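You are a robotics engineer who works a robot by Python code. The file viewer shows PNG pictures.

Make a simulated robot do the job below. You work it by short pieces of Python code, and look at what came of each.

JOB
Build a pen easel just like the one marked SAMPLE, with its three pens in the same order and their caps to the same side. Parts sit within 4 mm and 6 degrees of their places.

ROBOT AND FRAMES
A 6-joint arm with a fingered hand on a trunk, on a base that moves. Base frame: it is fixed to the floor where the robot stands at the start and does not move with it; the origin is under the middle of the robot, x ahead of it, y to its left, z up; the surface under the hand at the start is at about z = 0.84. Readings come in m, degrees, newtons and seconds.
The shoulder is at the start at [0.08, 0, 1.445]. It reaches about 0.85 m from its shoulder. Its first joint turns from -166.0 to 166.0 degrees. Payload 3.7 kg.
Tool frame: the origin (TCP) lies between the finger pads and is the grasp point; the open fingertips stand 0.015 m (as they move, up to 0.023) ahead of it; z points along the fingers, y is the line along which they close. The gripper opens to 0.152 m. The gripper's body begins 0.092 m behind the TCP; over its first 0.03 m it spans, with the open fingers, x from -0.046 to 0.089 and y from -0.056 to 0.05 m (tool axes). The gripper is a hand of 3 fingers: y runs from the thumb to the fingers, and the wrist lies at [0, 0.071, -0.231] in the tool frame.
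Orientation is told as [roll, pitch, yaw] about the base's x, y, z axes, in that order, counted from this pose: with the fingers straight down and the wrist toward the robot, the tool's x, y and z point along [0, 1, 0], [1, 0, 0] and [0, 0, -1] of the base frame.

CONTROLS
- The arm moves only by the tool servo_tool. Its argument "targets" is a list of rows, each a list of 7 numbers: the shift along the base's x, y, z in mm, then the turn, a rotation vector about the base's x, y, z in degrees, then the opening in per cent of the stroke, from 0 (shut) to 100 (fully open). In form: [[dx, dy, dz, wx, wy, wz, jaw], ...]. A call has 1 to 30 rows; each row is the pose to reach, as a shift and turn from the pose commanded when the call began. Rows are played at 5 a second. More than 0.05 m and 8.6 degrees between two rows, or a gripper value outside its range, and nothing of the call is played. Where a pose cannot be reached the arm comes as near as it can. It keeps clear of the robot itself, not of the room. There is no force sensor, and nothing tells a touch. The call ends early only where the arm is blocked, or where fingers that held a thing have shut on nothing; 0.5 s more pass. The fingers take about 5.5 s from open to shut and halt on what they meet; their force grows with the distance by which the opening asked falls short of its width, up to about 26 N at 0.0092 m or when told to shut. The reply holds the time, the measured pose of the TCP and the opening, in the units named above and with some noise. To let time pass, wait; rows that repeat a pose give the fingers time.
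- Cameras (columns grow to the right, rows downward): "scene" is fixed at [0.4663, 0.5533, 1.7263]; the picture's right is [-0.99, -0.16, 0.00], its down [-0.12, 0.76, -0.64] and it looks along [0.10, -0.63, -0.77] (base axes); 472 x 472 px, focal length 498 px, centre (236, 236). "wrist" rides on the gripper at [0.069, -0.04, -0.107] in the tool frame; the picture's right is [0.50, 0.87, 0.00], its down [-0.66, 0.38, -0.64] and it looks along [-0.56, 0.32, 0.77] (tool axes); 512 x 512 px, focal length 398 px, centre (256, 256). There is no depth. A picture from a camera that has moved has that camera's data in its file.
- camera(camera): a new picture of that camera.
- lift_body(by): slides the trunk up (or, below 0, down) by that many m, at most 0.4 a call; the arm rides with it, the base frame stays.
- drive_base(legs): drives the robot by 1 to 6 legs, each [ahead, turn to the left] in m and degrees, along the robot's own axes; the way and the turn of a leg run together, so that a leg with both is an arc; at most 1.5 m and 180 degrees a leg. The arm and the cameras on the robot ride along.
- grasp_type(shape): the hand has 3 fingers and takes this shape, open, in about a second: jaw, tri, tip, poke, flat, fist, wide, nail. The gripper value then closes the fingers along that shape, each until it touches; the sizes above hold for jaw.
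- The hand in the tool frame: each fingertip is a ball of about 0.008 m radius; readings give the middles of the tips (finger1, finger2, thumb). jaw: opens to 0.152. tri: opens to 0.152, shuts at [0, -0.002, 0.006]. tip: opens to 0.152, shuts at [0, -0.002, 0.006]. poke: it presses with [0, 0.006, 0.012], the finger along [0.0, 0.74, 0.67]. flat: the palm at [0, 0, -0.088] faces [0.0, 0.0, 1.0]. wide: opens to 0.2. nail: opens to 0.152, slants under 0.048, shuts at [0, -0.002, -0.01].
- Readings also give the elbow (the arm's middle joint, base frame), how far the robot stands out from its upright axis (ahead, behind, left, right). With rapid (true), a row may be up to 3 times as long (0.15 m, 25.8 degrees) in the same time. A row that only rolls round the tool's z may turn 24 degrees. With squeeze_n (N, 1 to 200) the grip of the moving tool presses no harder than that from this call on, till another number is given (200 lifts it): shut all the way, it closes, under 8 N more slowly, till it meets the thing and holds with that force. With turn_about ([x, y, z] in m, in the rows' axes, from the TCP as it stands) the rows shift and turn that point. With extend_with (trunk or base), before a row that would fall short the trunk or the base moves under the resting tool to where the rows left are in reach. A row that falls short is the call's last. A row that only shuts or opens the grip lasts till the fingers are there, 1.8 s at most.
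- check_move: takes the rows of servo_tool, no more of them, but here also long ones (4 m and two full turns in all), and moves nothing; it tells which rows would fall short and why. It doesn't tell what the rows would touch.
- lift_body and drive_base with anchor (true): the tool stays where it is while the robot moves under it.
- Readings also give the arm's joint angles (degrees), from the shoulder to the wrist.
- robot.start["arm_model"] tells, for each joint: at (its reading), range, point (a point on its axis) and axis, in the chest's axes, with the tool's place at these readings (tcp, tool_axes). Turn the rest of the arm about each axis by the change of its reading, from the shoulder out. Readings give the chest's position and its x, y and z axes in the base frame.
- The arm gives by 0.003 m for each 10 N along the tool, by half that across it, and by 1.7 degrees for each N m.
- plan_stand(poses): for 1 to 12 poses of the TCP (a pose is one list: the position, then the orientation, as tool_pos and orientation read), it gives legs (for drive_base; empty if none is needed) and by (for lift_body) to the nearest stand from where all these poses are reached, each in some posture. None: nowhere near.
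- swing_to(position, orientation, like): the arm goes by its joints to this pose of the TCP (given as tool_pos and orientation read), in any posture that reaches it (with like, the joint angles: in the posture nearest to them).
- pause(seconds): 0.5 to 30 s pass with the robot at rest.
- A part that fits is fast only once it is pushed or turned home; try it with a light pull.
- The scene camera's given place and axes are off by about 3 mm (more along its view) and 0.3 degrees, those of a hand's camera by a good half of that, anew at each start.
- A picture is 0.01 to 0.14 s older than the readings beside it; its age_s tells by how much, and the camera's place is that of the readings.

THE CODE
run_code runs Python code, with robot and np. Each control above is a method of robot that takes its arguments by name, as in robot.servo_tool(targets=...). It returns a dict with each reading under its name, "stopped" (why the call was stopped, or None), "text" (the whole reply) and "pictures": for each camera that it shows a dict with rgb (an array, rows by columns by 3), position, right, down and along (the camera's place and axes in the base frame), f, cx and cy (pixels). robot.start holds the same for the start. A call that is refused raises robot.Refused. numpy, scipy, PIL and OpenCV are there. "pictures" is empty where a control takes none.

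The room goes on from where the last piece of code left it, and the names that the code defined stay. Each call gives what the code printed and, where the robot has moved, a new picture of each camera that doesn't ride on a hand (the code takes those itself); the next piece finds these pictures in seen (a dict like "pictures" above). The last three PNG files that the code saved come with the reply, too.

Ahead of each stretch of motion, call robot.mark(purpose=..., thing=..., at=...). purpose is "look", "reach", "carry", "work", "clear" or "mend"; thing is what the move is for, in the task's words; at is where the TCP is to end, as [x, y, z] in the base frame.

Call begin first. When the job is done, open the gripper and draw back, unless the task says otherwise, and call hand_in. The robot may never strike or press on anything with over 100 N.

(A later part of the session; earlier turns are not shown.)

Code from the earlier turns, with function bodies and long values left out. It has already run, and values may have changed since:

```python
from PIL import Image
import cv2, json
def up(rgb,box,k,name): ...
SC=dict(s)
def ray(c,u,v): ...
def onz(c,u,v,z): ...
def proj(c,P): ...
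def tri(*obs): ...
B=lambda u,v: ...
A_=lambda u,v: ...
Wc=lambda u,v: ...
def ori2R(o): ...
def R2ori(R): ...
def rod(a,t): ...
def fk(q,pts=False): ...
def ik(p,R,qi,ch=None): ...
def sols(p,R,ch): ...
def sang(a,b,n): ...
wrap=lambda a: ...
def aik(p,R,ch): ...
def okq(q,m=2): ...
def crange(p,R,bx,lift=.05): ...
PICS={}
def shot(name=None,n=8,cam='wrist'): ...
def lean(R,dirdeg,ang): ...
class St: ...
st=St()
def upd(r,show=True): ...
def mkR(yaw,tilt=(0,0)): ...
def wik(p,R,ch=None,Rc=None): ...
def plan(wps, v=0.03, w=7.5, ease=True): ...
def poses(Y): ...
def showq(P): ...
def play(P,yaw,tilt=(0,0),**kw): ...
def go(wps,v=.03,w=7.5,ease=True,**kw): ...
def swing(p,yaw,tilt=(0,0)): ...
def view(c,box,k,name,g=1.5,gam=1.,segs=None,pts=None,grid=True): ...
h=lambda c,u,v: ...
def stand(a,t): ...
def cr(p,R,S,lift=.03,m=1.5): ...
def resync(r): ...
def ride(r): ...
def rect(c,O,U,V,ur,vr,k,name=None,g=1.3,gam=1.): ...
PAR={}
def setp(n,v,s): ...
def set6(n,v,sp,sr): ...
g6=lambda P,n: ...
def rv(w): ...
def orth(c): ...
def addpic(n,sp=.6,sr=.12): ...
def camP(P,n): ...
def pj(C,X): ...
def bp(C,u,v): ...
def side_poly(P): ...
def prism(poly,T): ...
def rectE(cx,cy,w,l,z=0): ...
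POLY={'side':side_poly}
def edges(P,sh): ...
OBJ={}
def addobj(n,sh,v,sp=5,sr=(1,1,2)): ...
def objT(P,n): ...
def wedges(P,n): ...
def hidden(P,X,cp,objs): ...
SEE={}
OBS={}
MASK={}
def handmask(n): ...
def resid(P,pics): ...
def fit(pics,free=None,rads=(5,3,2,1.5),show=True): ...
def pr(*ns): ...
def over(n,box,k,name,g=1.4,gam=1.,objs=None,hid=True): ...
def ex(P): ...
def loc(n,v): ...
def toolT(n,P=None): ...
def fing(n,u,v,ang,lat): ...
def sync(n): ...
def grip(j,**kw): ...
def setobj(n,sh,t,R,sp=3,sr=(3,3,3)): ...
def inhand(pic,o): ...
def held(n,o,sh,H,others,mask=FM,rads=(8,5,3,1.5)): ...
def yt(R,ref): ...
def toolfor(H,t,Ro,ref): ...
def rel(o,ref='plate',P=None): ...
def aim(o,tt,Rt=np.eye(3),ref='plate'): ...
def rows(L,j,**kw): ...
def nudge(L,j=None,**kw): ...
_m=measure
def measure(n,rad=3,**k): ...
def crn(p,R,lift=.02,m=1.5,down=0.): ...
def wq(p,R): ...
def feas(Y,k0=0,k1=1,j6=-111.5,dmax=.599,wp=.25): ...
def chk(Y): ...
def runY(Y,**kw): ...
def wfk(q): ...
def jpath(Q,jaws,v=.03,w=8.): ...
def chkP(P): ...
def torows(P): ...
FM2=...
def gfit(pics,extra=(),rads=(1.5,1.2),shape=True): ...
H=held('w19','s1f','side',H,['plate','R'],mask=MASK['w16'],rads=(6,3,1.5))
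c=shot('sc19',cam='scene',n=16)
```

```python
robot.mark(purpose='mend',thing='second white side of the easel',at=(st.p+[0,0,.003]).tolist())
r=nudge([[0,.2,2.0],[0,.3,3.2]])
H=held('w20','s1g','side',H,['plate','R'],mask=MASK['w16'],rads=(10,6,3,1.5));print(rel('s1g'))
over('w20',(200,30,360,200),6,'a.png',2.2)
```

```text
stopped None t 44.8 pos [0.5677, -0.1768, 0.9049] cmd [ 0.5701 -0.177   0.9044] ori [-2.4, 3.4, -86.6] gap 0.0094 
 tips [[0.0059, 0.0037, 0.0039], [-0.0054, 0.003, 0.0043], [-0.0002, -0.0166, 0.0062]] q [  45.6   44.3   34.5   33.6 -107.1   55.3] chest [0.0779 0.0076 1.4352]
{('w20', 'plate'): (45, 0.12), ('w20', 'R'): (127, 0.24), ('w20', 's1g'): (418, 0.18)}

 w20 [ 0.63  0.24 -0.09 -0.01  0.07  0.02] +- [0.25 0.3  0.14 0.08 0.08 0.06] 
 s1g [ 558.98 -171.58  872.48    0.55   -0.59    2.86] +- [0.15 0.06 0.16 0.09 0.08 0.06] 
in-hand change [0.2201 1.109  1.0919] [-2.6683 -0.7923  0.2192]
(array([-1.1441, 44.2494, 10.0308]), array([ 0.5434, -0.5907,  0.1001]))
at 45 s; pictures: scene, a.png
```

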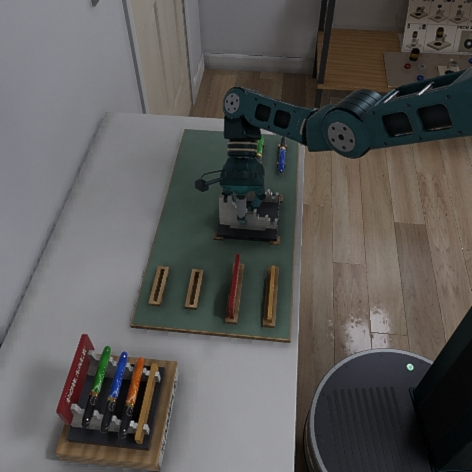

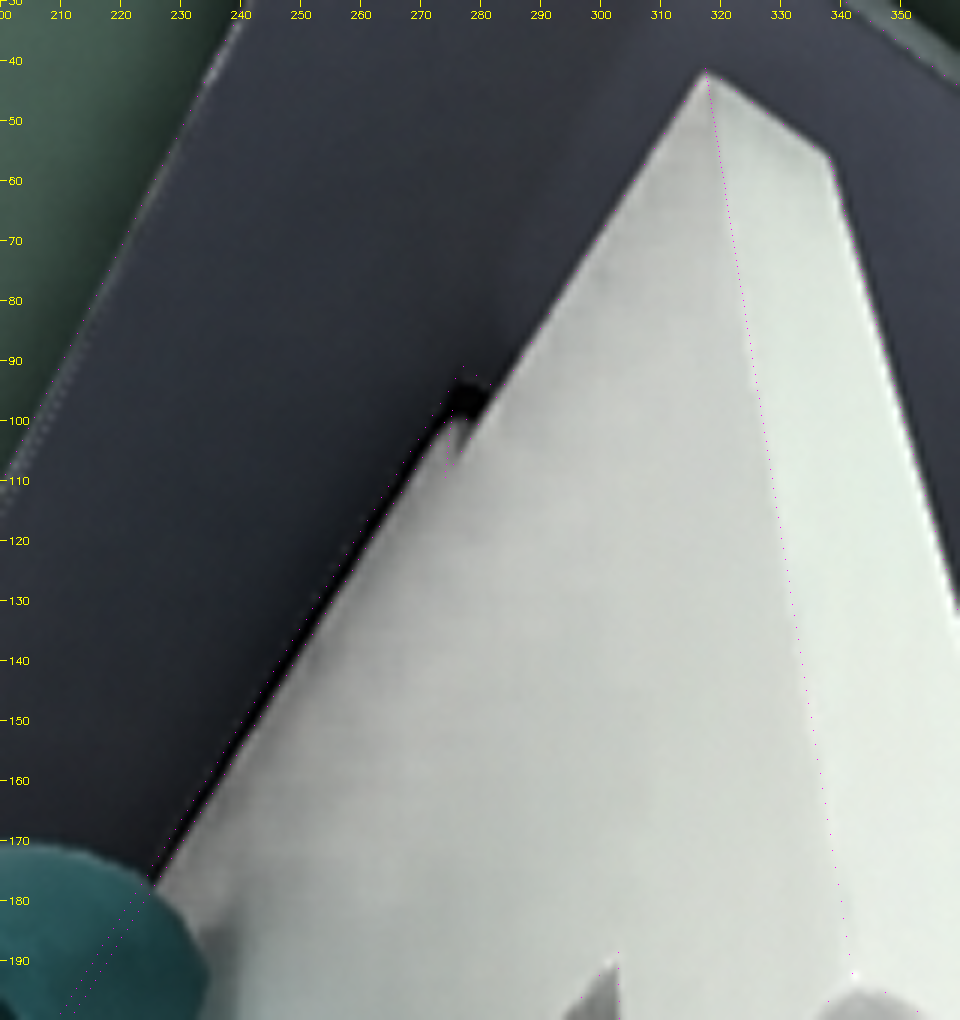

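```python
robot.mark(purpose='work',thing='second white side of the easel',at=(st.p+[0,0,-.0095]).tolist())
r=nudge([[.4,.2,-1.5],[.5,.2,-3.5]])
H=held('w21','s1h','side',H,['plate','R'],mask=MASK['w16'],rads=(10,6,3,1.5));t,w=rel('s1h');print(t,w)
if t[2]<8.5:
    r=robot.lift_body(by=-(t[2]+2.5)/1000);ride(r)
    H=held('w22','s1i','side',H,['plate','R'],mask=MASK['w16'],rads=(10,6,3,1.5));print(rel('s1i'))
    over('w22',(200,30,360,200),6,'a.png',2.2)
else: over('w21',(200,30,360,200),6,'a.png',2.2)
```

```text
stopped None t 45.7 pos [0.5691, -0.1774, 0.9021] cmd [ 0.5706 -0.1768  0.9009] ori [-2.4, 3.4, -86.6] gap 0.0094 
 tips [[0.0059, 0.0037, 0.0039], [-0.0054, 0.003, 0.0043], [-0.0002, -0.0166, 0.0062]] q [  45.5   45.1   32.1   33.4 -105.7   54.6] chest [0.0781 0.0075 1.4352]
{('w21', 'plate'): (46, 0.31), ('w21', 'R'): (132, 0.27), ('w21', 's1h'): (436, 0.17)}

 w21 [ 1.14 -0.15 -0.48  0.    0.08  0.05] +- [0.25 0.3  0.16 0.08 0.08 0.06] 
 s1h [ 560.26 -171.36  869.41   -0.08    0.04    2.83] +- [0.16 0.08 0.16 0.09 0.07 0.06] 
in-hand change [-0.342   0.1684 -0.1344] [-0.4943  0.6918 -0.0587]
[ 0.1536 44.4078  6.9602] [-0.0852  0.0425  0.07  ]
stopped None t 46.4 pos [0.5701, -0.177, 0.8949] cmd [ 0.5706 -0.1765  0.8924] ori [-2.2, 3.6, -86.6] gap 0.0094 
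 tips [[0.0059, 0.0035, 0.0026], [-0.0054, 0.003, 0.0043], [-0.0002, -0.0166, 0.0062]] q [  45.5   45.4   31.7   33.4 -105.6   54.5] chest [0.0777 0.008  1.4262]
{('w22', 'plate'): (45, 0.17), ('w22', 'R'): (152, 0.25), ('w22', 's1i'): (423, 0.17)}

 w22 [ 0.01  0.54  0.28 -0.08  0.09 -0.03] +- [0.21 0.26 0.12 0.07 0.07 0.05] 
 s1i [ 560.2  -170.98  862.62    0.06    0.05    2.84] +- [0.11 0.06 0.15 0.09 0.07 0.05] 
in-hand change [-0.1487 -0.1019 -0.6817] [0.1394 0.0306 0.0343]
(array([ 0.1037, 44.7821,  0.1728]), array([0.0536, 0.0534, 0.0796]))
at 46 s; pictures: scene, a.png
```

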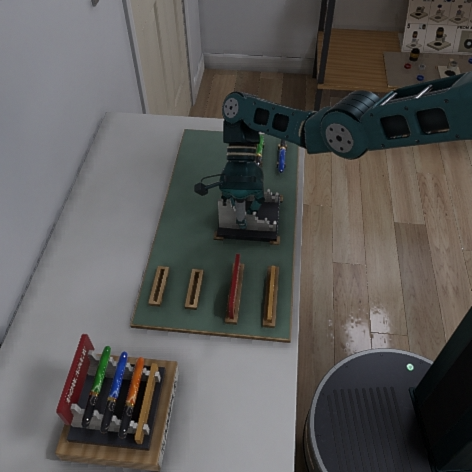

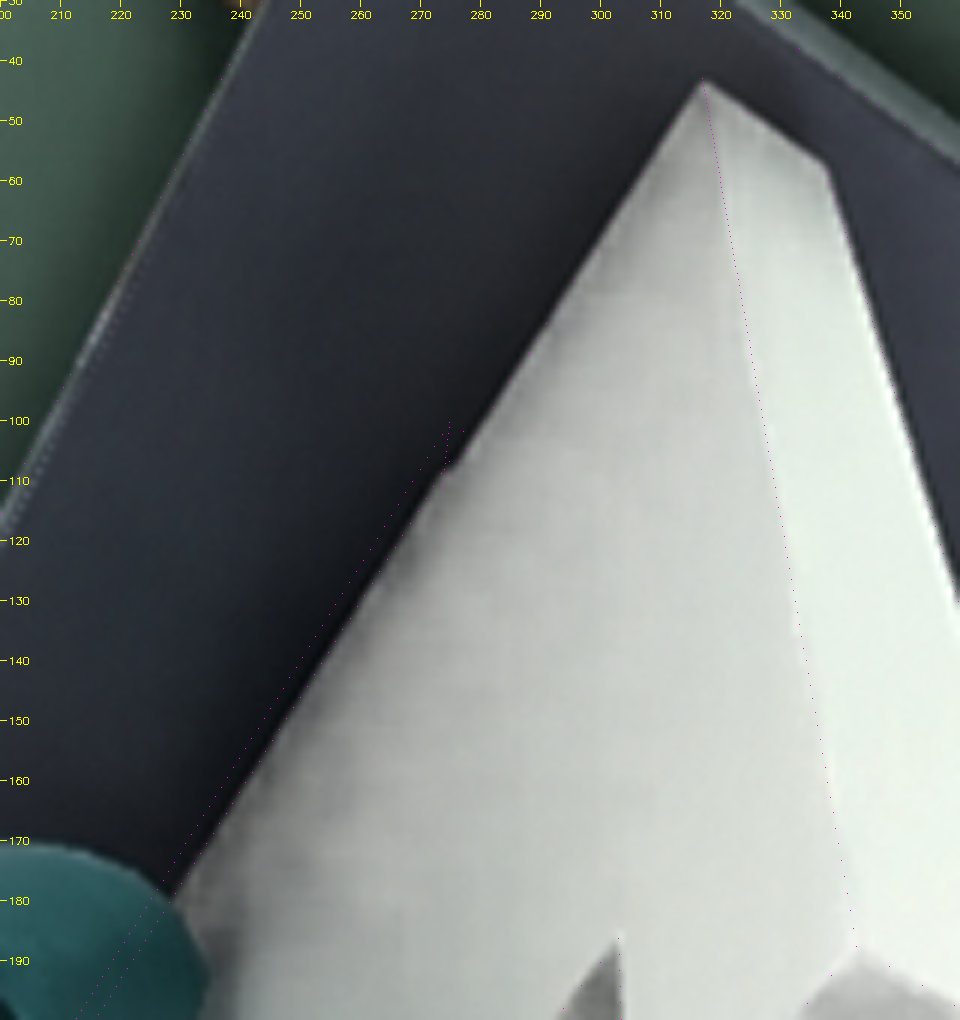

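```python
robot.mark(purpose='clear',thing='second white side of the easel',at=(st.p+[0,0,.07]).tolist())
p=st.p+[0,0,.002]
r=play([(p,st.R,3.),(p+[0,.001,0],st.R,24.)],st.yaw,st.tilt)
c=shot('w23');addpic('w23');setobj('L','side',*objT(PAR,'s1i'));SEE['w23']=['plate','R','L'];MASK['w23']=MASK['w12']+MASK['w16'][-1:]
fit(['w23'],free=['w23','L'],rads=(5,3,1.5));print(rel('L'))
view(PICS['w3'],(280,360,440,512),6,'a.png',1.5);view(PICS['w13'],(55,330,200,490),6,'b.png',1.5)
for n,*o in [('plate nearR',(PICS['w3'],368.5,391),(PICS['w13'],182,388),A_(750,285)),('bar end top',(PICS['w3'],361,436),(PICS['w13'],155,422),A_(685,260))]: print(n,*tri(*o))
```

```text
stopped None t 47.9 pos [0.5693, -0.1764, 0.8926] cmd [ 0.5706 -0.1755  0.8944] ori [-2.5, 3.5, -86.5] gap 0.0366 
 tips [[0.0219, 0.0131, 0.0062], [-0.0231, 0.0132, 0.0072], [0.0006, -0.0269, 0.0066]] q [  45.4   45.    32.6   33.5 -105.9   54.8] chest [0.0785 0.0062 1.426 ]
{('w23', 'plate'): (76, 0.17), ('w23', 'R'): (178, 0.3), ('w23', 'L'): (423, 0.2)}
(array([ 0.4241, 44.8981,  0.3327]), array([-0.257 , -0.0106,  0.0162]))
plate nearR [0.6566 0.1944 0.8928] [array([ 4.3, -2. ]), array([2.5, 0.1]), array([-2.8, -0.3])]
bar end top [0.6701 0.2011 0.9196] [array([ 4.1, -0. ]), array([ 2.7, -1.4]), array([-2.3, -0.4])]
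at 48 s; pictures: scene, a.png, b.png
```

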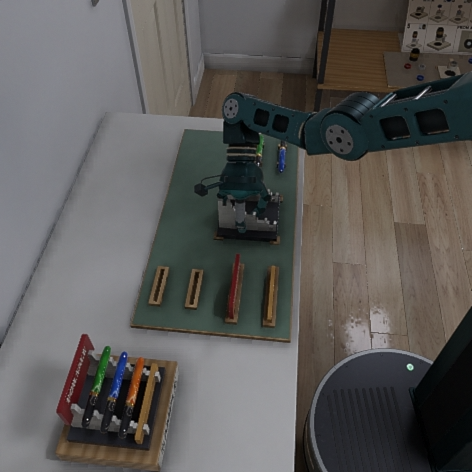

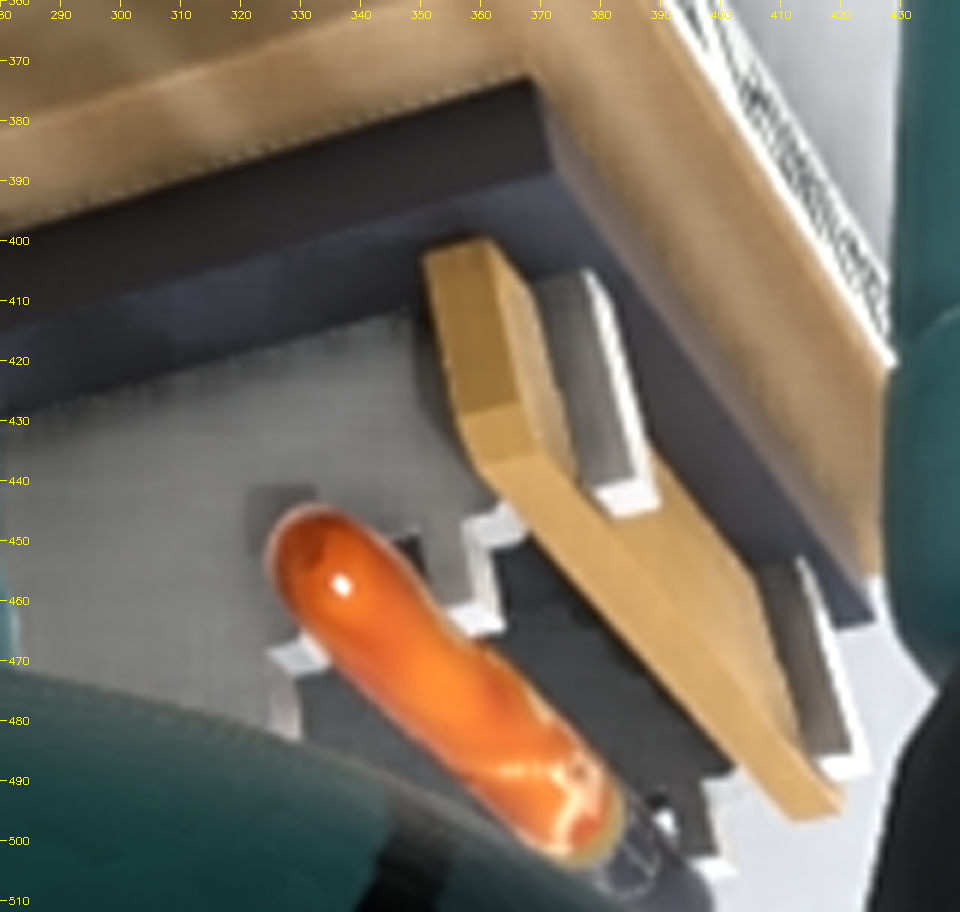

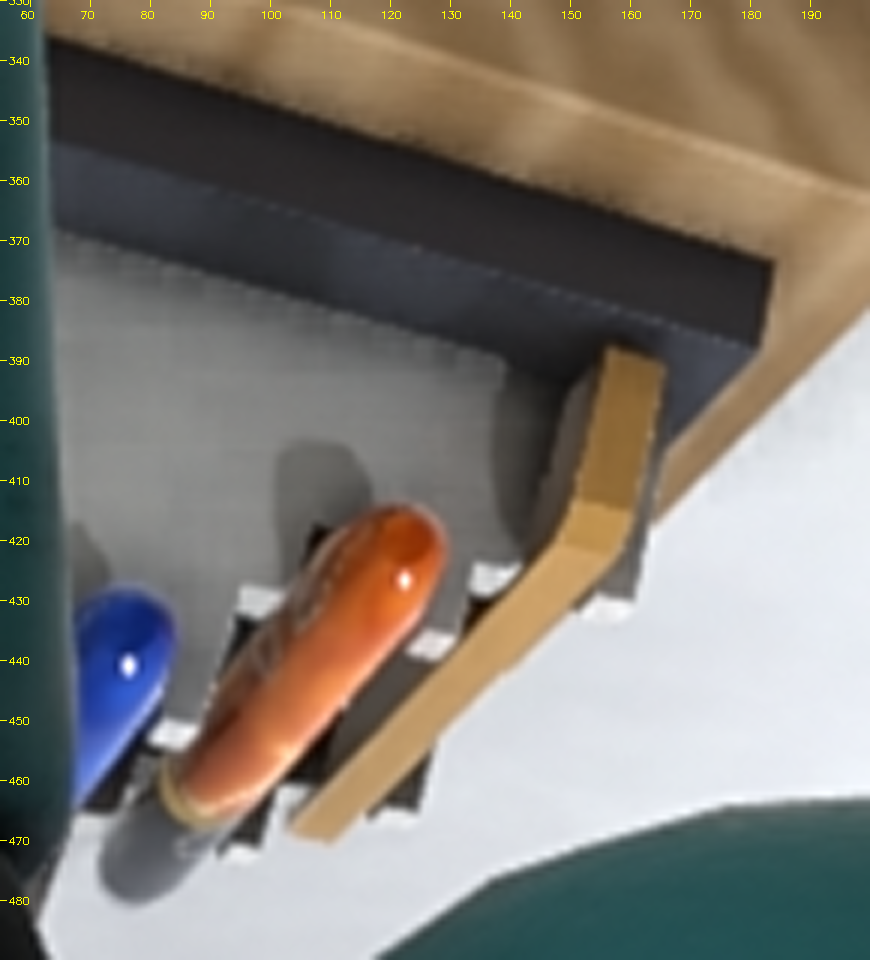

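```python
def tri2(*obs):
    A=np.zeros((3,3));b=np.zeros(3)
    for n,u,v in obs:
        p,d=bp(camP(PAR,n),u,v);M=np.eye(3)-np.outer(d,d);A+=M;b+=M@p
    X=np.linalg.solve(A,b);return X.round(1),[np.round(pj(camP(PAR,n),X)-[u,v],1).tolist() for n,u,v in obs]
def onz2(n,u,v,z):
    p,d=bp(camP(PAR,n),u,v);return (p+d*(z-p[2])/d[2]).round(1)
As=lambda u,v:('sc0',40+u/6,320+v/6);Bs=lambda u,v:('sc0',130+u/5,120+v/5)
X,e=tri2(('w3',372,388.5),('w13',181.5,388),As(750,285));print(X,e)
for a in (As(163,712),As(657,765)): print(onz2(*a,X[2]))
print('bar',tri2(('w3',361.5,399.7),('w13',165.7,390.5)),tri2(('w3',366,427),('w13',160.5,416)),tri2(('w3',370,435.5),('w13',158,423)),tri2(('w3',420.5,495.5),('w13',110,470)))
print('sign',tri2(('w1',428.5,311),('w2',425,126),Bs(532,670)),tri2(('w13',413,371),('w5',512,206),Bs(495,935)))
print('bar loose',tri2(('w1',489.5,214),Bs(706,731)),onz2('w1',475,199,858),onz2('w1',485,190,858),onz2(*Bs(686,1003),872),onz2(*Bs(710,1005),872))
view(SC,(222,245,290,335),11,'a.png',1.8)
```

```text
[656.7 197.5 889.3] [[0.1, -0.5], [0.0, 0.4], [-0.1, -0.0]]
[784.6 342.6 889.3]
[647.6 335.3 889.3]
bar (array([667. , 203.7, 892. ]), [[-0.1, -0.4], [-0.1, 0.3]]) (array([667.5, 201.6, 913. ]), [[-0.0, -0.1], [-0.0, 0.0]]) (array([666.9, 205.7, 916.8]), [[-0.1, -0.4], [-0.1, 0.4]]) (array([661.3, 329.4, 915.6]), [[-0.2, -0.5], [-0.2, 0.5]])
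sign (array([568.4, -61.9, 905.4]), [[0.3, 0.3], [0.7, -1.5], [-0.4, 0.0]]) (array([558.3,  61.4, 903.6]), [[-4.9, -1.1], [-4.9, 2.9], [2.2, -1.2]])
bar loose (array([494.2, -64.8, 874. ]), [[0.4, -0.4], [-0.2, -0.0]]) [494.8 -69.6 858. ] [486.1 -69.4 858. ] [487.   64.9 872. ] [477.7  64.3 872. ]
at 48 s; pictures: a.png
```

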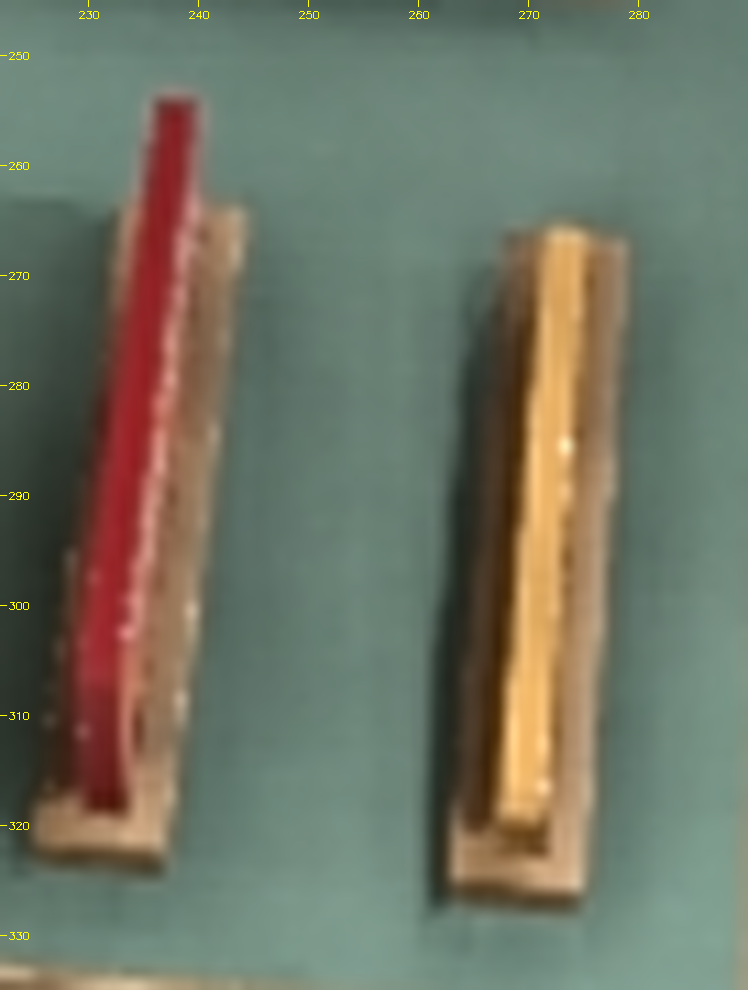

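```python
for n,v in dict(bL=132,bH=25,bc=4,bn=12,bw=8.8,gL=132,gH=56,gc=4,gn=14,gw=8.8).items(): setp(n,v,2)
setp('bT',8,.3);setp('gT',8,.3);setp('nS',90,.3)
def lap(k):
    def f(P):
        L=P[k+'L']/2;Hh=P[k+'H'];c=P[k+'c'];n=P[k+'n'];w=P[k+'w']/2;s=P['nS']/2
        return np.array([(-L,0),(-L,Hh-c),(-L+c,Hh),(L-c,Hh),(L,Hh-c),(L,0),(s+w,0),(s+w,n),(s-w,n),(s-w,0),(-s+w,0),(-s+w,n),(-s-w,n),(-s-w,0)]),P[k+'T']
    return f
POLY['bar']=lap('b');POLY['sign']=lap('g')
def measure(n,rad=3,**k):
    _m(n,rad,**k)
    for o in list(OBS[n]):
        I,Tt,u,nr=OBS[n][o];E=edges(PAR,OBJ[o]);X=(E[I,0]+(E[I,1]-E[I,0])*Tt[:,None]);z=X[:,2];k_=np.ones(len(I),bool)
        if OBJ[o]=='side' and (PAR[o+'.z']<PAR['plate.z']+10.5 or o.startswith('smp')): k_=z>-.01
        if o in ('bar0','sign0'): k_=z>10
        if OBJ[o]=='plate':
            t,R=objT(PAR,o);cp=R.T@(camP(PAR,n)[0]-t)   # drop outer edges whose thin wall shows
            for i,d in enumerate([-cp[1]-70,cp[0]-68,cp[1]-70,-cp[0]-68]):
                if 0<d/cp[2]<.2: k_&=I!=i
        if k_.sum()>2: OBS[n][o]=(I[k_],Tt[k_],u[k_],nr[k_])
        else: del OBS[n][o]
Rs=rv([0,0,3.2]);ts=np.array([656.7,197.5,889.3])+Rs@[67.7,69.8,0]
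addobj('smpP','plate',[*ts,0,0,3.2],3,(.02,.02,2))
setobj('smpR','side',ts+Rs@[0,-45,0],Rs,2,(.5,.5,1));setobj('smpL','side',ts+Rs@[0,45,0],Rs,2,(.5,.5,1))
R90=rv([0,0,90])
setobj('smpB','bar',ts+Rs@[-53,0,2],Rs@R90,2,(1,1,1));setobj('smpS','sign',ts+Rs@[50,0,58],Rs@R90,2,(1,1,1))
addobj('bar0','bar',[487.3,-3.5,849,0,0,92.8],3,(.5,.2,1));addobj('sign0','sign',[561.6,0,849,0,0,92.8],3,(.5,.2,1))
SM=['smpP','smpR','smpL','smpB']
SEE['sc0']=['plate','s1','s2','bar0','sign0','smpS']+SM;SEE['w3']=['s1','s2','sign0']+SM;SEE['w13']=['s1','sign0']+SM
SEE['w1']=['plate','s1','s2','bar0','sign0'];SEE['w2']=['plate','s1','s2','sign0'];SEE['w5']=['s1','s2b','sign0']
fit(['sc0','w1','w2','w3','w5','w13'],free=SM+['smpS','bar0','sign0','bL','bH','bc','gL','gH','gc','gn','gw','w13','w5'],rads=(4,3,2,1.5))
pr('bL','bH','bc','gL','gH','gc','gn','gw','bar0','sign0','smpP')
for o in SM[1:]+['smpS']: print(o,rel(o,'smpP'))
over('sc0',(45,325,190,472),7,'a.png',1.5);over('w1',(385,160,512,340),6,'b.png',1.8)
```

```text
{('sc0', 'plate'): (122, 0.16), ('sc0', 's1'): (32, 0.14), ('sc0', 's2'): (31, 0.2), ('sc0', 'bar0'): (38, 0.14), ('sc0', 'sign0'): (48, 0.14), ('sc0', 'smpS'): (90, 0.1), ('sc0', 'smpP'): (92, 0.23), ('sc0', 'smpR'): (28, 0.25), ('sc0', 'smpL'): (42, 0.22), ('sc0', 'smpB'): (82, 0.18), ('w1', 'plate'): (226, 0.12), ('w1', 's1'): (175, 0.18), ('w1', 's2'): (162, 0.17), ('w1', 'bar0'): (19, 0.14), ('w1', 'sign0'): (60, 0.17), ('w2', 'plate'): (23, 0.1), ('w2', 's1'): (225, 0.19), ('w2', 's2'): (295, 0.18), ('w2', 'sign0'): (65, 0.31), ('w3', 's1'): (195, 0.2), ('w3', 's2'): (476, 0.25), ('w3', 'sign0'): (43, 0.11), ('w3', 'smpP'): (70, 0.12), ('w3', 'smpR'): (99, 0.29), ('w3', 'smpL'): (68, 0.33), ('w3', 'smpB'): (114, 0.13), ('w5', 's1'): (137, 0.22), ('w5', 's2b'): (633, 0.21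), ('w5', 'sign0'): (70, 0.22), ('w13', 's1'): (417, 0.26), ('w13', 'sign0'): (34, 0.06), ('w13', 'smpP'): (45, 0.12), ('w13', 'smpR'): (84, 0.32), ('w13', 'smpL'): (44, 0.11), ('w13', 'smpB'): (99, 0.19)}
bL 130.825 +- 0.539; bH 23.892 +- 0.197; bc 4.035 +- 0.157; gL 129.648 +- 0.203; gH 55.565 +- 1.034; gc 3.531 +- 0.194; gn 13.897 +- 1.05; gw 8.537 +- 0.813; 
 bar0 [486.61  -6.14 851.9    0.04   0.    92.87] +- [0.27 1.22 1.32 0.48 0.2  0.28] 
 sign0 [562.05  -1.   849.45  -0.25   0.07  92.65] +- [0.09 0.14 1.03 0.1  0.11 0.05] 
 smpP [720.56 270.81 889.68  -0.    -0.01   2.92] +- [0.09 0.16 0.1  0.02 0.02 0.11] 
smpR (array([  0.1538, -44.9019,   0.6703]), array([ 0.167 , -0.1926,  0.2246]))
smpL (array([ 0.2389, 45.131 ,  0.3806]), array([ 0.2838, -0.089 ,  0.1892]))
smpB (array([-52.9875,  -0.3011,   2.8498]), array([ 0.0045,  0.3299, 89.9493]))
smpS (array([51.0569, -0.3951, 58.1317]), array([-0.1472, -0.3637, 89.885 ]))
at 48 s; pictures: a.png, b.png
```

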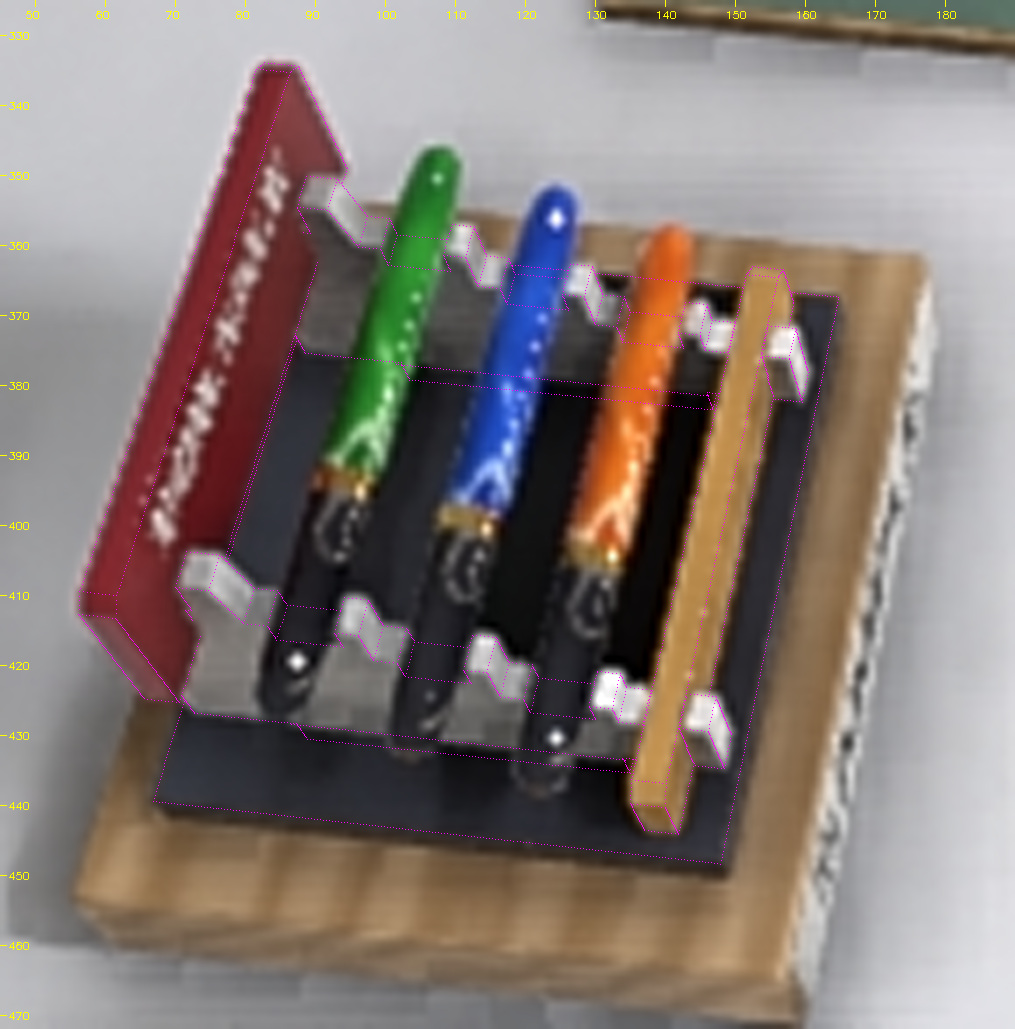

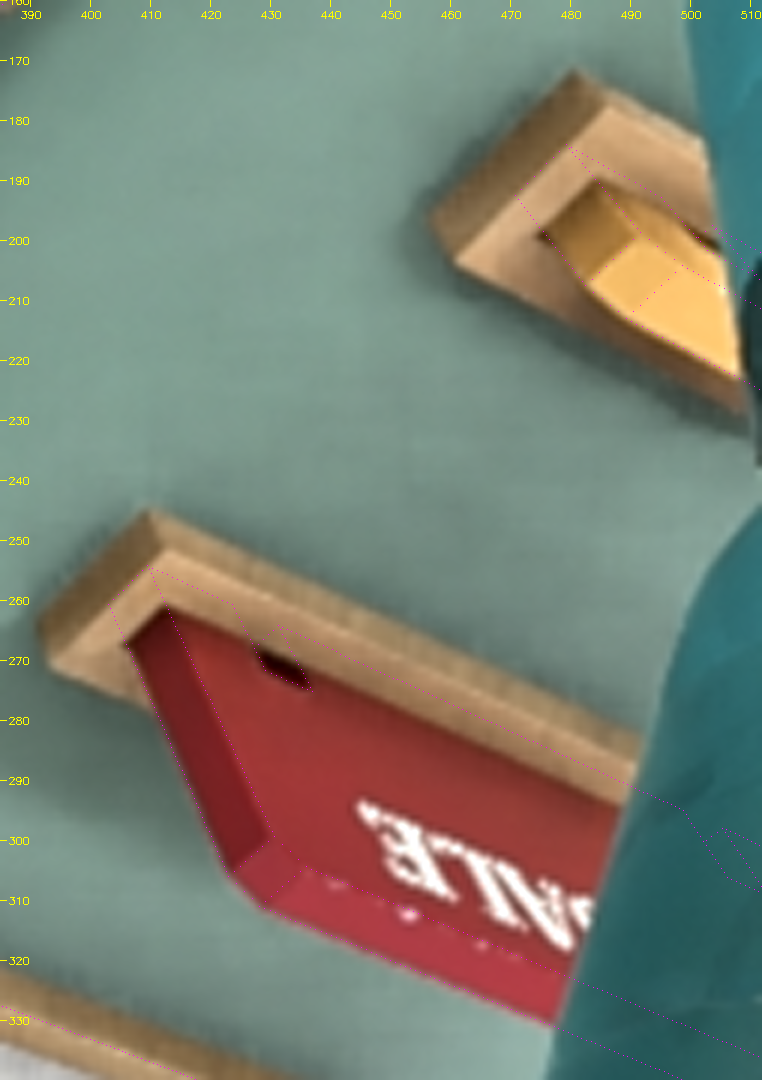

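```python
r=robot.lift_body(by=.045);ride(r)
ux=np.array([np.cos(np.radians(2.8)),np.sin(np.radians(2.8))])
gb=loc('bar0',[0,5.3,PAR['bH']]);print(gb)
for L in (0,2,4): print(L,[wik(gb+[0,0,d],mkR(-177.2,ux*L)).round(1) for d in (0,.04)],wik(loc('plate',[-58,0,26]),mkR(-177.2,ux*L)).round(1))
tlb=ux*0
Y=plan([(st.p+[0,0,.022],-90,st.tilt,24),(np.array([.548,-.15,.975]),-115,st.tilt*.6,24),(gb+[.003,-.02,.065],-170,tlb,24),(gb+[0,-.002,.035],-177.2,tlb,24)])
showq(poses(Y));ok=chk(Y)
```

```text
stopped None t 49.2 pos [0.5707, -0.1762, 0.9371] cmd [ 0.5696 -0.1744  0.9389] ori [-2.5, 3.5, -86.5] gap 0.0367 
 tips [[0.0228, 0.0126, 0.0064], [-0.0231, 0.0132, 0.0072], [0.0006, -0.0269, 0.0066]] q [  45.4   45.2   32.    33.4 -105.5   54.6] chest [0.0776 0.0072 1.4706]
[ 0.4813 -0.0064  0.8758]
0 [array([ 19.3,  -6.9,  99.9,   8.2, -53.7, 167.2]), array([ 19.3,  -6.9, 108.6,   7.4, -62.3, 168.6])] [ 53.3  12.5  79.4  29.9 -64.3 129.3]
2 [array([ 21.1,  -6.6,  99.6,  11.4, -54.4, 165.3]), array([ 21.1,  -6.6, 108.3,  10.4, -62.9, 167.2])] [ 54.2  13.6  77.9  31.4 -65.5 129. ]
4 [array([ 22.8,  -6.3,  99.2,  14.5, -55.1, 163.4]), array([ 22.8,  -6.3, 107.9,  13.2, -63.5, 165.9])] [ 55.   14.6  76.3  32.9 -66.7 128.7]
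[ 0.5696 -0.1744  0.9504] [ -2.8   3.3 -87.7] 24.0 [  45.1   42.8   40.    34.7 -109.6   59.3] 
[ 0.569  -0.1737  0.9645] [ -3.    3.  -92.9] 24.0 [  45.5   39.7   49.2   37.5 -111.7   67.4] 
[ 0.5637 -0.1682  0.9705] [  -3.     2.3 -100.1] 24.0 [  45.7   35.2   59.3   40.1 -111.5   76.7] 
[ 0.5563 -0.1601  0.9738] [  -2.8    1.6 -107.2] 24.0 [  45.7   30.6   68.7   41.8 -110.    85.4] 
[ 0.5486 -0.1508  0.975 ] [  -2.4    1.  -114.4] 24.0 [  45.5   26.3   76.6   42.4 -107.5   93.2] 
[ 0.541  -0.1401  0.9745] [  -2.1    0.6 -121.6] 24.0 [  44.9   22.2   83.4   42.1 -104.3  100.6] 
[ 0.5321 -0.1268  0.973 ] [  -1.8    0.3 -128.7] 24.0 [  43.9   17.8   90.    41.  -100.6  107.8] 
[ 0.5226 -0.1113  0.9704] [  -1.3    0.  -135.9] 24.0 [ 42.3  13.3  96.2  38.9 -96.3 115. ] 
[ 0.513  -0.0944  0.9667] [  -0.9   -0.1 -143.1] 24.0 [ 40.1   8.8 101.6  36.  -91.5 122.3] 
[ 0.5036 -0.0764  0.9618] [  -0.5   -0.1 -150.3] 24.0 [ 37.2   4.5 106.2  32.1 -86.1 130. ] 
[ 0.495  -0.058   0.9556] [  -0.2   -0.1 -157.5] 24.0 [ 33.5   0.5 109.6  27.1 -80.3 138.4] 
[ 0.488  -0.0395  0.9478] [  -0.    -0.  -164.7] 24.0 [ 29.1  -2.9 111.6  21.1 -74.4 148. ] 
[ 0.4834 -0.0218  0.9361] [   0.     0.  -171.9] 24.0 [ 24.   -5.4 111.6  13.8 -68.5 159. ] 
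[ 0.4819 -0.0127  0.9194] [   0.     0.  -175.5] 24.0 [ 21.1  -6.5 109.    9.8 -63.6 164.9] 
[ 0.4813 -0.0084  0.9108] [   0.     0.  -177.2] 24.0 [ 19.8  -6.9 107.5   7.8 -61.3 168. ] 
rows 15 max step 0.022 7.2
every row is in reach
fingertips at the last pose, as now bent (base frame): [[0.47, -0.034, 0.905], [0.468, 0.012, 0.905], [0.509, -0.009, 0.905]]
at 49 s; pictures: scene
```

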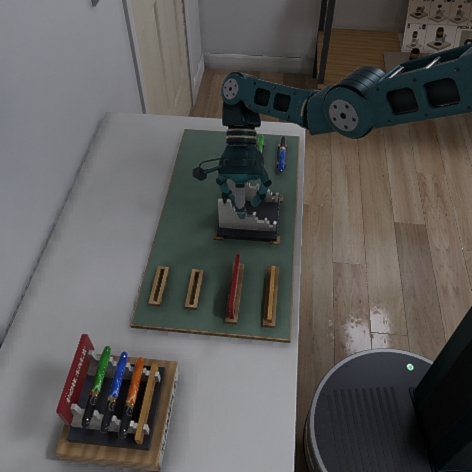

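```python
robot.mark(purpose='reach',thing='wooden front bar',at=gb.tolist())
r=runY(Y)
c=shot('w24');addpic('w24');SEE['w24']=['bar0','sign0'];MASK['w24']=MASK['w12']
fit(['w24'],free=['w24'],rads=(10,6,3));fit(['w24','w1','sc0','w3','w13','w2'],free=['w24','bar0','sign0','smpB','bL','bH','bc','bT','bn','bw'],rads=(3,2,1.5),show=False)
pr('bL','bH','bc','bT','bn','bw','w24','bar0','sign0');p,R=toolT('w24');print(p,R2ori(R))
over('w24',(0,0,512,512),2,'a.png')
```

```text
stopped None t 52.5 pos [0.4819, -0.0093, 0.9121] cmd [ 0.4813 -0.0084  0.9108] ori [0.2, 0.3, -177.6] gap 0.0367 
 tips [[0.0228, 0.0126, 0.0064], [-0.0231, 0.0132, 0.0072], [0.0006, -0.0269, 0.0066]] q [ 20.   -7.  107.4   7.8 -60.9 167.9] chest [0.0774 0.0075 1.4706]
{('w24', 'bar0'): (117, 0.19), ('w24', 'sign0'): (10, 0.46)}
bL 130.45 +- 0.393; bH 23.92 +- 0.195; bc 4.03 +- 0.072; bT 7.995 +- 0.054; bn 10.887 +- 0.639; bw 8.598 +- 1.077; 
 w24 [-0.15 -0.19 -0.51 -0.01 -0.04 -0.01] +- [0.37 0.33 0.46 0.1  0.1  0.1 ] 
 bar0 [486.91  -4.65 849.78  -0.11   0.12  92.83] +- [0.22 0.53 0.54 0.44 0.17 0.1 ] 
 sign0 [562.06  -0.97 849.38  -0.27   0.08  92.7 ] +- [0.08 0.12 0.12 0.11 0.09 0.05] 
[483.234   -9.8519 911.1909] [   0.0832    0.2546 -177.3795]
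at 52 s; pictures: scene, a.png
```

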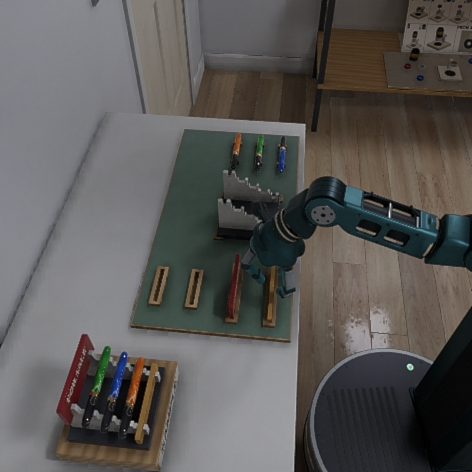

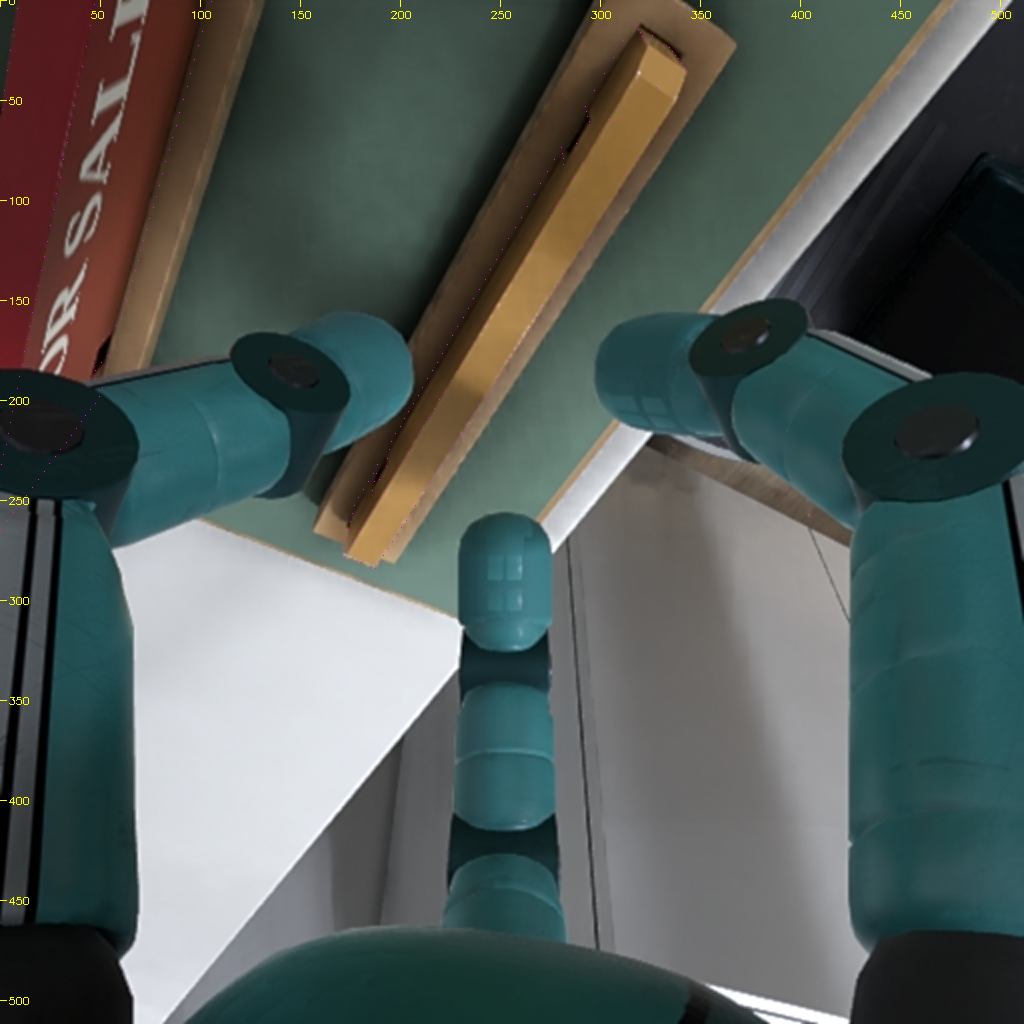

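```python
print('stand top',tri2(('w1',485.5,177),('w24',367.5,22.5)))
sync('w24');gb=loc('bar0',[0,5.3,PAR['bH']]);print(gb)
Y=plan([(gb,-177.2,tlb,21)],v=.018);assert chk(Y)
r=runY(Y);r=grip(0,squeeze_n=10)
p,R=st.p*1000,st.R;t,Ro=objT(PAR,'bar0');H=(R.T@(t-p),R.T@Ro)
FM3=FM2+[[(305,190),(330,165),(390,195),(385,270),(315,235)]]
H=held('w25','barA','bar',H,[],mask=FM3,rads=(10,6,3,1.5))
over('w25',(0,0,512,512),2,'a.png')
```

```text
stand top (array([478.8, -77. , 857.4]), [[0.4, -0.1], [-0.2, -0.7]])
[ 0.4816 -0.0049  0.8737]
rows 4 max step 0.014 0.1
every row is in reach
fingertips at the last pose, as now bent (base frame): [[0.469, -0.029, 0.867], [0.466, 0.017, 0.867], [0.507, -0.004, 0.867]]
stopped None t 53.5 pos [0.4798, -0.0049, 0.8731] cmd [ 0.4816 -0.0049  0.8737] ori [0.1, 0.2, -177.3] gap 0.0321 
 tips [[0.0208, 0.0123, 0.006], [-0.0213, 0.0113, 0.0064], [0.0006, -0.0253, 0.0056]] q [ 19.2  -7.3  99.4   8.  -52.7 167.3] chest [0.0773 0.0075 1.4706]
stopped None t 55.2 pos [0.4768, -0.0039, 0.8741] cmd [ 0.4816 -0.0049  0.8737] ori [0.0, 0.1, -177.3] gap 0.0235 
 tips [[0.0144, 0.008, 0.0057], [-0.0134, 0.0083, 0.006], [0.0002, -0.0198, 0.005]] q [ 19.2  -7.5  99.7   8.2 -53.  167.3] chest [0.0764 0.0074 1.471 ]
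{('w25', 'barA'): (151, 0.37)}

 w25 [ 0.01  0.02 -0.03  0.   -0.   -0.  ] +- [0.59 0.59 0.59 0.12 0.12 0.12] 
 barA [483.04  -3.55 848.53   3.45  -0.78  92.69] +- [0.67 0.66 0.65 0.21 0.21 0.13] 
in-hand change [-0.556  -0.2987  1.5465] [ 3.7139 -0.8687 -0.1139]
at 55 s; pictures: scene, a.png
```

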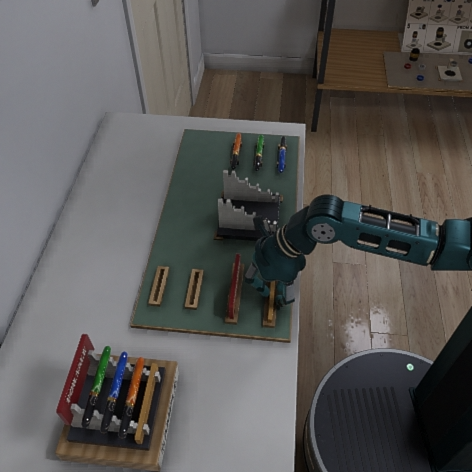

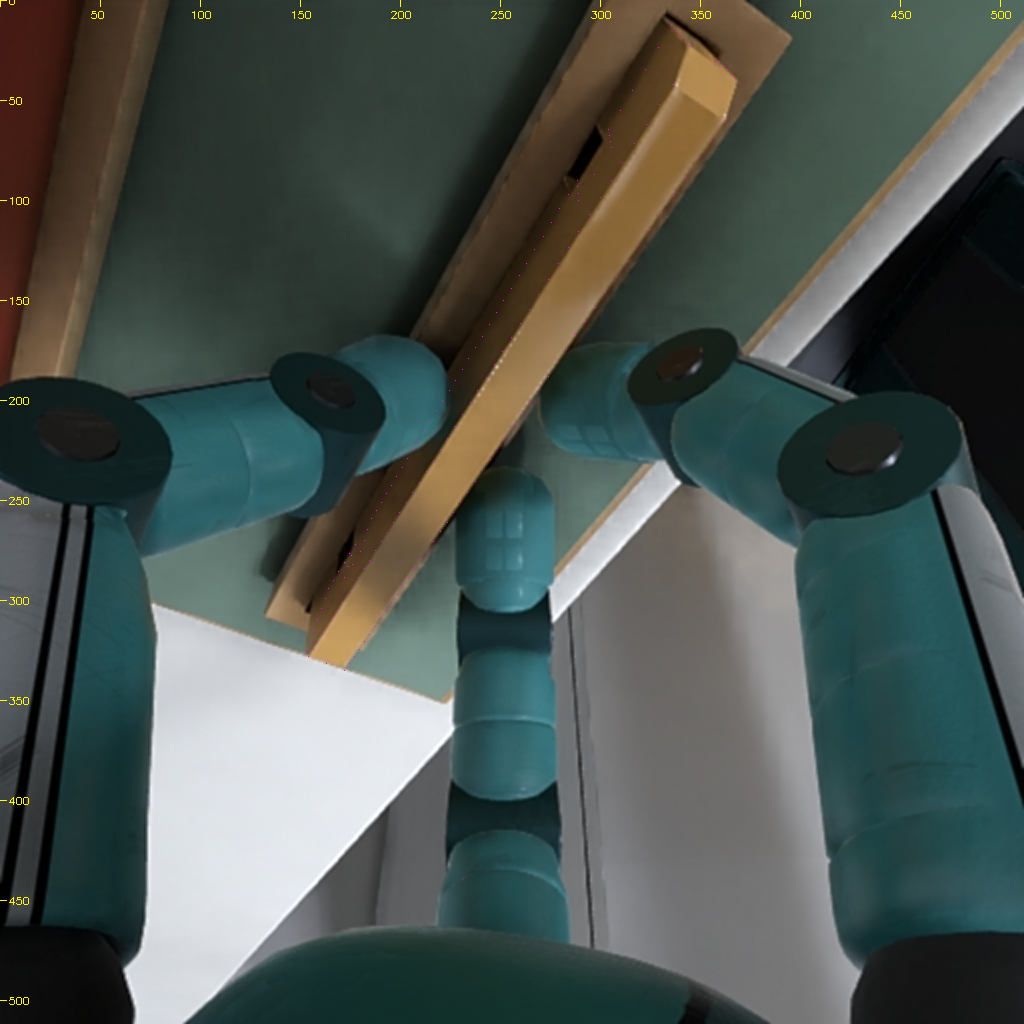

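```python
print(r['text'])
setp('stdW',144,2);setp('stdL',23,2)
addobj('bst','std',[486.9,-4.65,857.5,0,0,92.8],2,(.02,.02,.5))
SEE['w24']=['bar0','sign0','bst'];SEE['w1']=SEE['w1']+['bst'];SEE['w25']=['barA','bst']
fit(['w24','w1'],free=['bst','stdW','stdL'],rads=(3,2,1.5));pr('stdW','stdL','bst')
set6('w25',[0]*6,2,.15)
fit(['w25'],free=['w25','barA'],rads=(8,5,3,2,1.5));pr('w25','barA')
p,R=toolT('w25');print(p,R2ori(R));t,Ro=objT(PAR,'bst');print([(Ro.T@(p+R@(np.array(f)*1000)-t)).round(1) for f in st.last['fingertips']])
over('w25',(120,0,410,340),3,'a.png')
im=np.array(Image.open('a.png'));C=camP(PAR,'w25')
for f in st.last['fingertips']:
    X=p+R@(np.array(f)*1000);u=(pj(C,X)-[120,0])*3;cv2.circle(im,(int(u[0]),int(u[1])),int(8*398*3/np.linalg.norm(X-C[0])),(255,255,0),1)
Image.fromarray(im).save('a.png')
c=shot('sc25',cam='scene',n=16);view(c,(222,245,310,335),11,'c.png',1.8)
```

```text
time: 55.2
tool_pos: [0.4768, -0.0039, 0.8741]
orientation: [0.0, 0.1, -177.3]
finger_gap: 0.0235
shape: jaw
fingertips: [[0.0144, 0.008, 0.0057], [-0.0134, 0.0083, 0.006], [0.0002, -0.0198, 0.005]]
joint angles: [19.2, -7.5, 0.0, 99.7, 8.2, -53.0, 167.3]
elbow: [0.1448, 0.0207, 1.1267]
joints allow a turn about the tool's z of: [0.0, -110.0]
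trunk travel left (down, up): [-0.831, 0.009]
robot x, y, heading: [0.0732, 0.0064, 12.1]
stands out: [0.456, 0.268, 0.304, 0.304]
chest position: [0.0764, 0.0074, 1.471]
chest axes: [[0.9788, 0.205, 0.0015], [-0.205, 0.9788, -0.0005], [-0.0015, 0.0002, 1.0]]
{('w24', 'bar0'): (113, 0.08), ('w24', 'sign0'): (11, 0.22), ('w24', 'bst'): (65, 0.09), ('w1', 'plate'): (226, 0.12), ('w1', 's1'): (175, 0.18), ('w1', 's2'): (162, 0.17), ('w1', 'bar0'): (19, 0.38), ('w1', 'sign0'): (60, 0.18), ('w1', 'bst'): (22, 0.08)}
stdW 143.59 +- 0.215; stdL 23.809 +- 0.101; 
 bst [486.97  -5.22 858.93  -0.     0.    92.82] +- [0.06 0.12 0.18 0.02 0.02 0.06] 
{('w25', 'barA'): (145, 0.36), ('w25', 'bst'): (26, 0.06)}

 w25 [ 1.29  0.09 -0.6   0.    0.03 -0.02] +- [0.35 0.45 0.17 0.15 0.13 0.12] 
 barA [482.02  -4.47 848.87   3.46  -0.9   92.7 ] +- [0.12 0.1  0.31 0.23 0.22 0.12] 
[476.394   -5.3408 874.4491] [  -0.0317    0.1417 -177.184 ]
[array([-14. ,  18.6,   9.8]), array([13.8, 18.9,  9.5]), array([ 0.2, -9.2, 10.6])]
at 55 s; pictures: a.png, c.png
```

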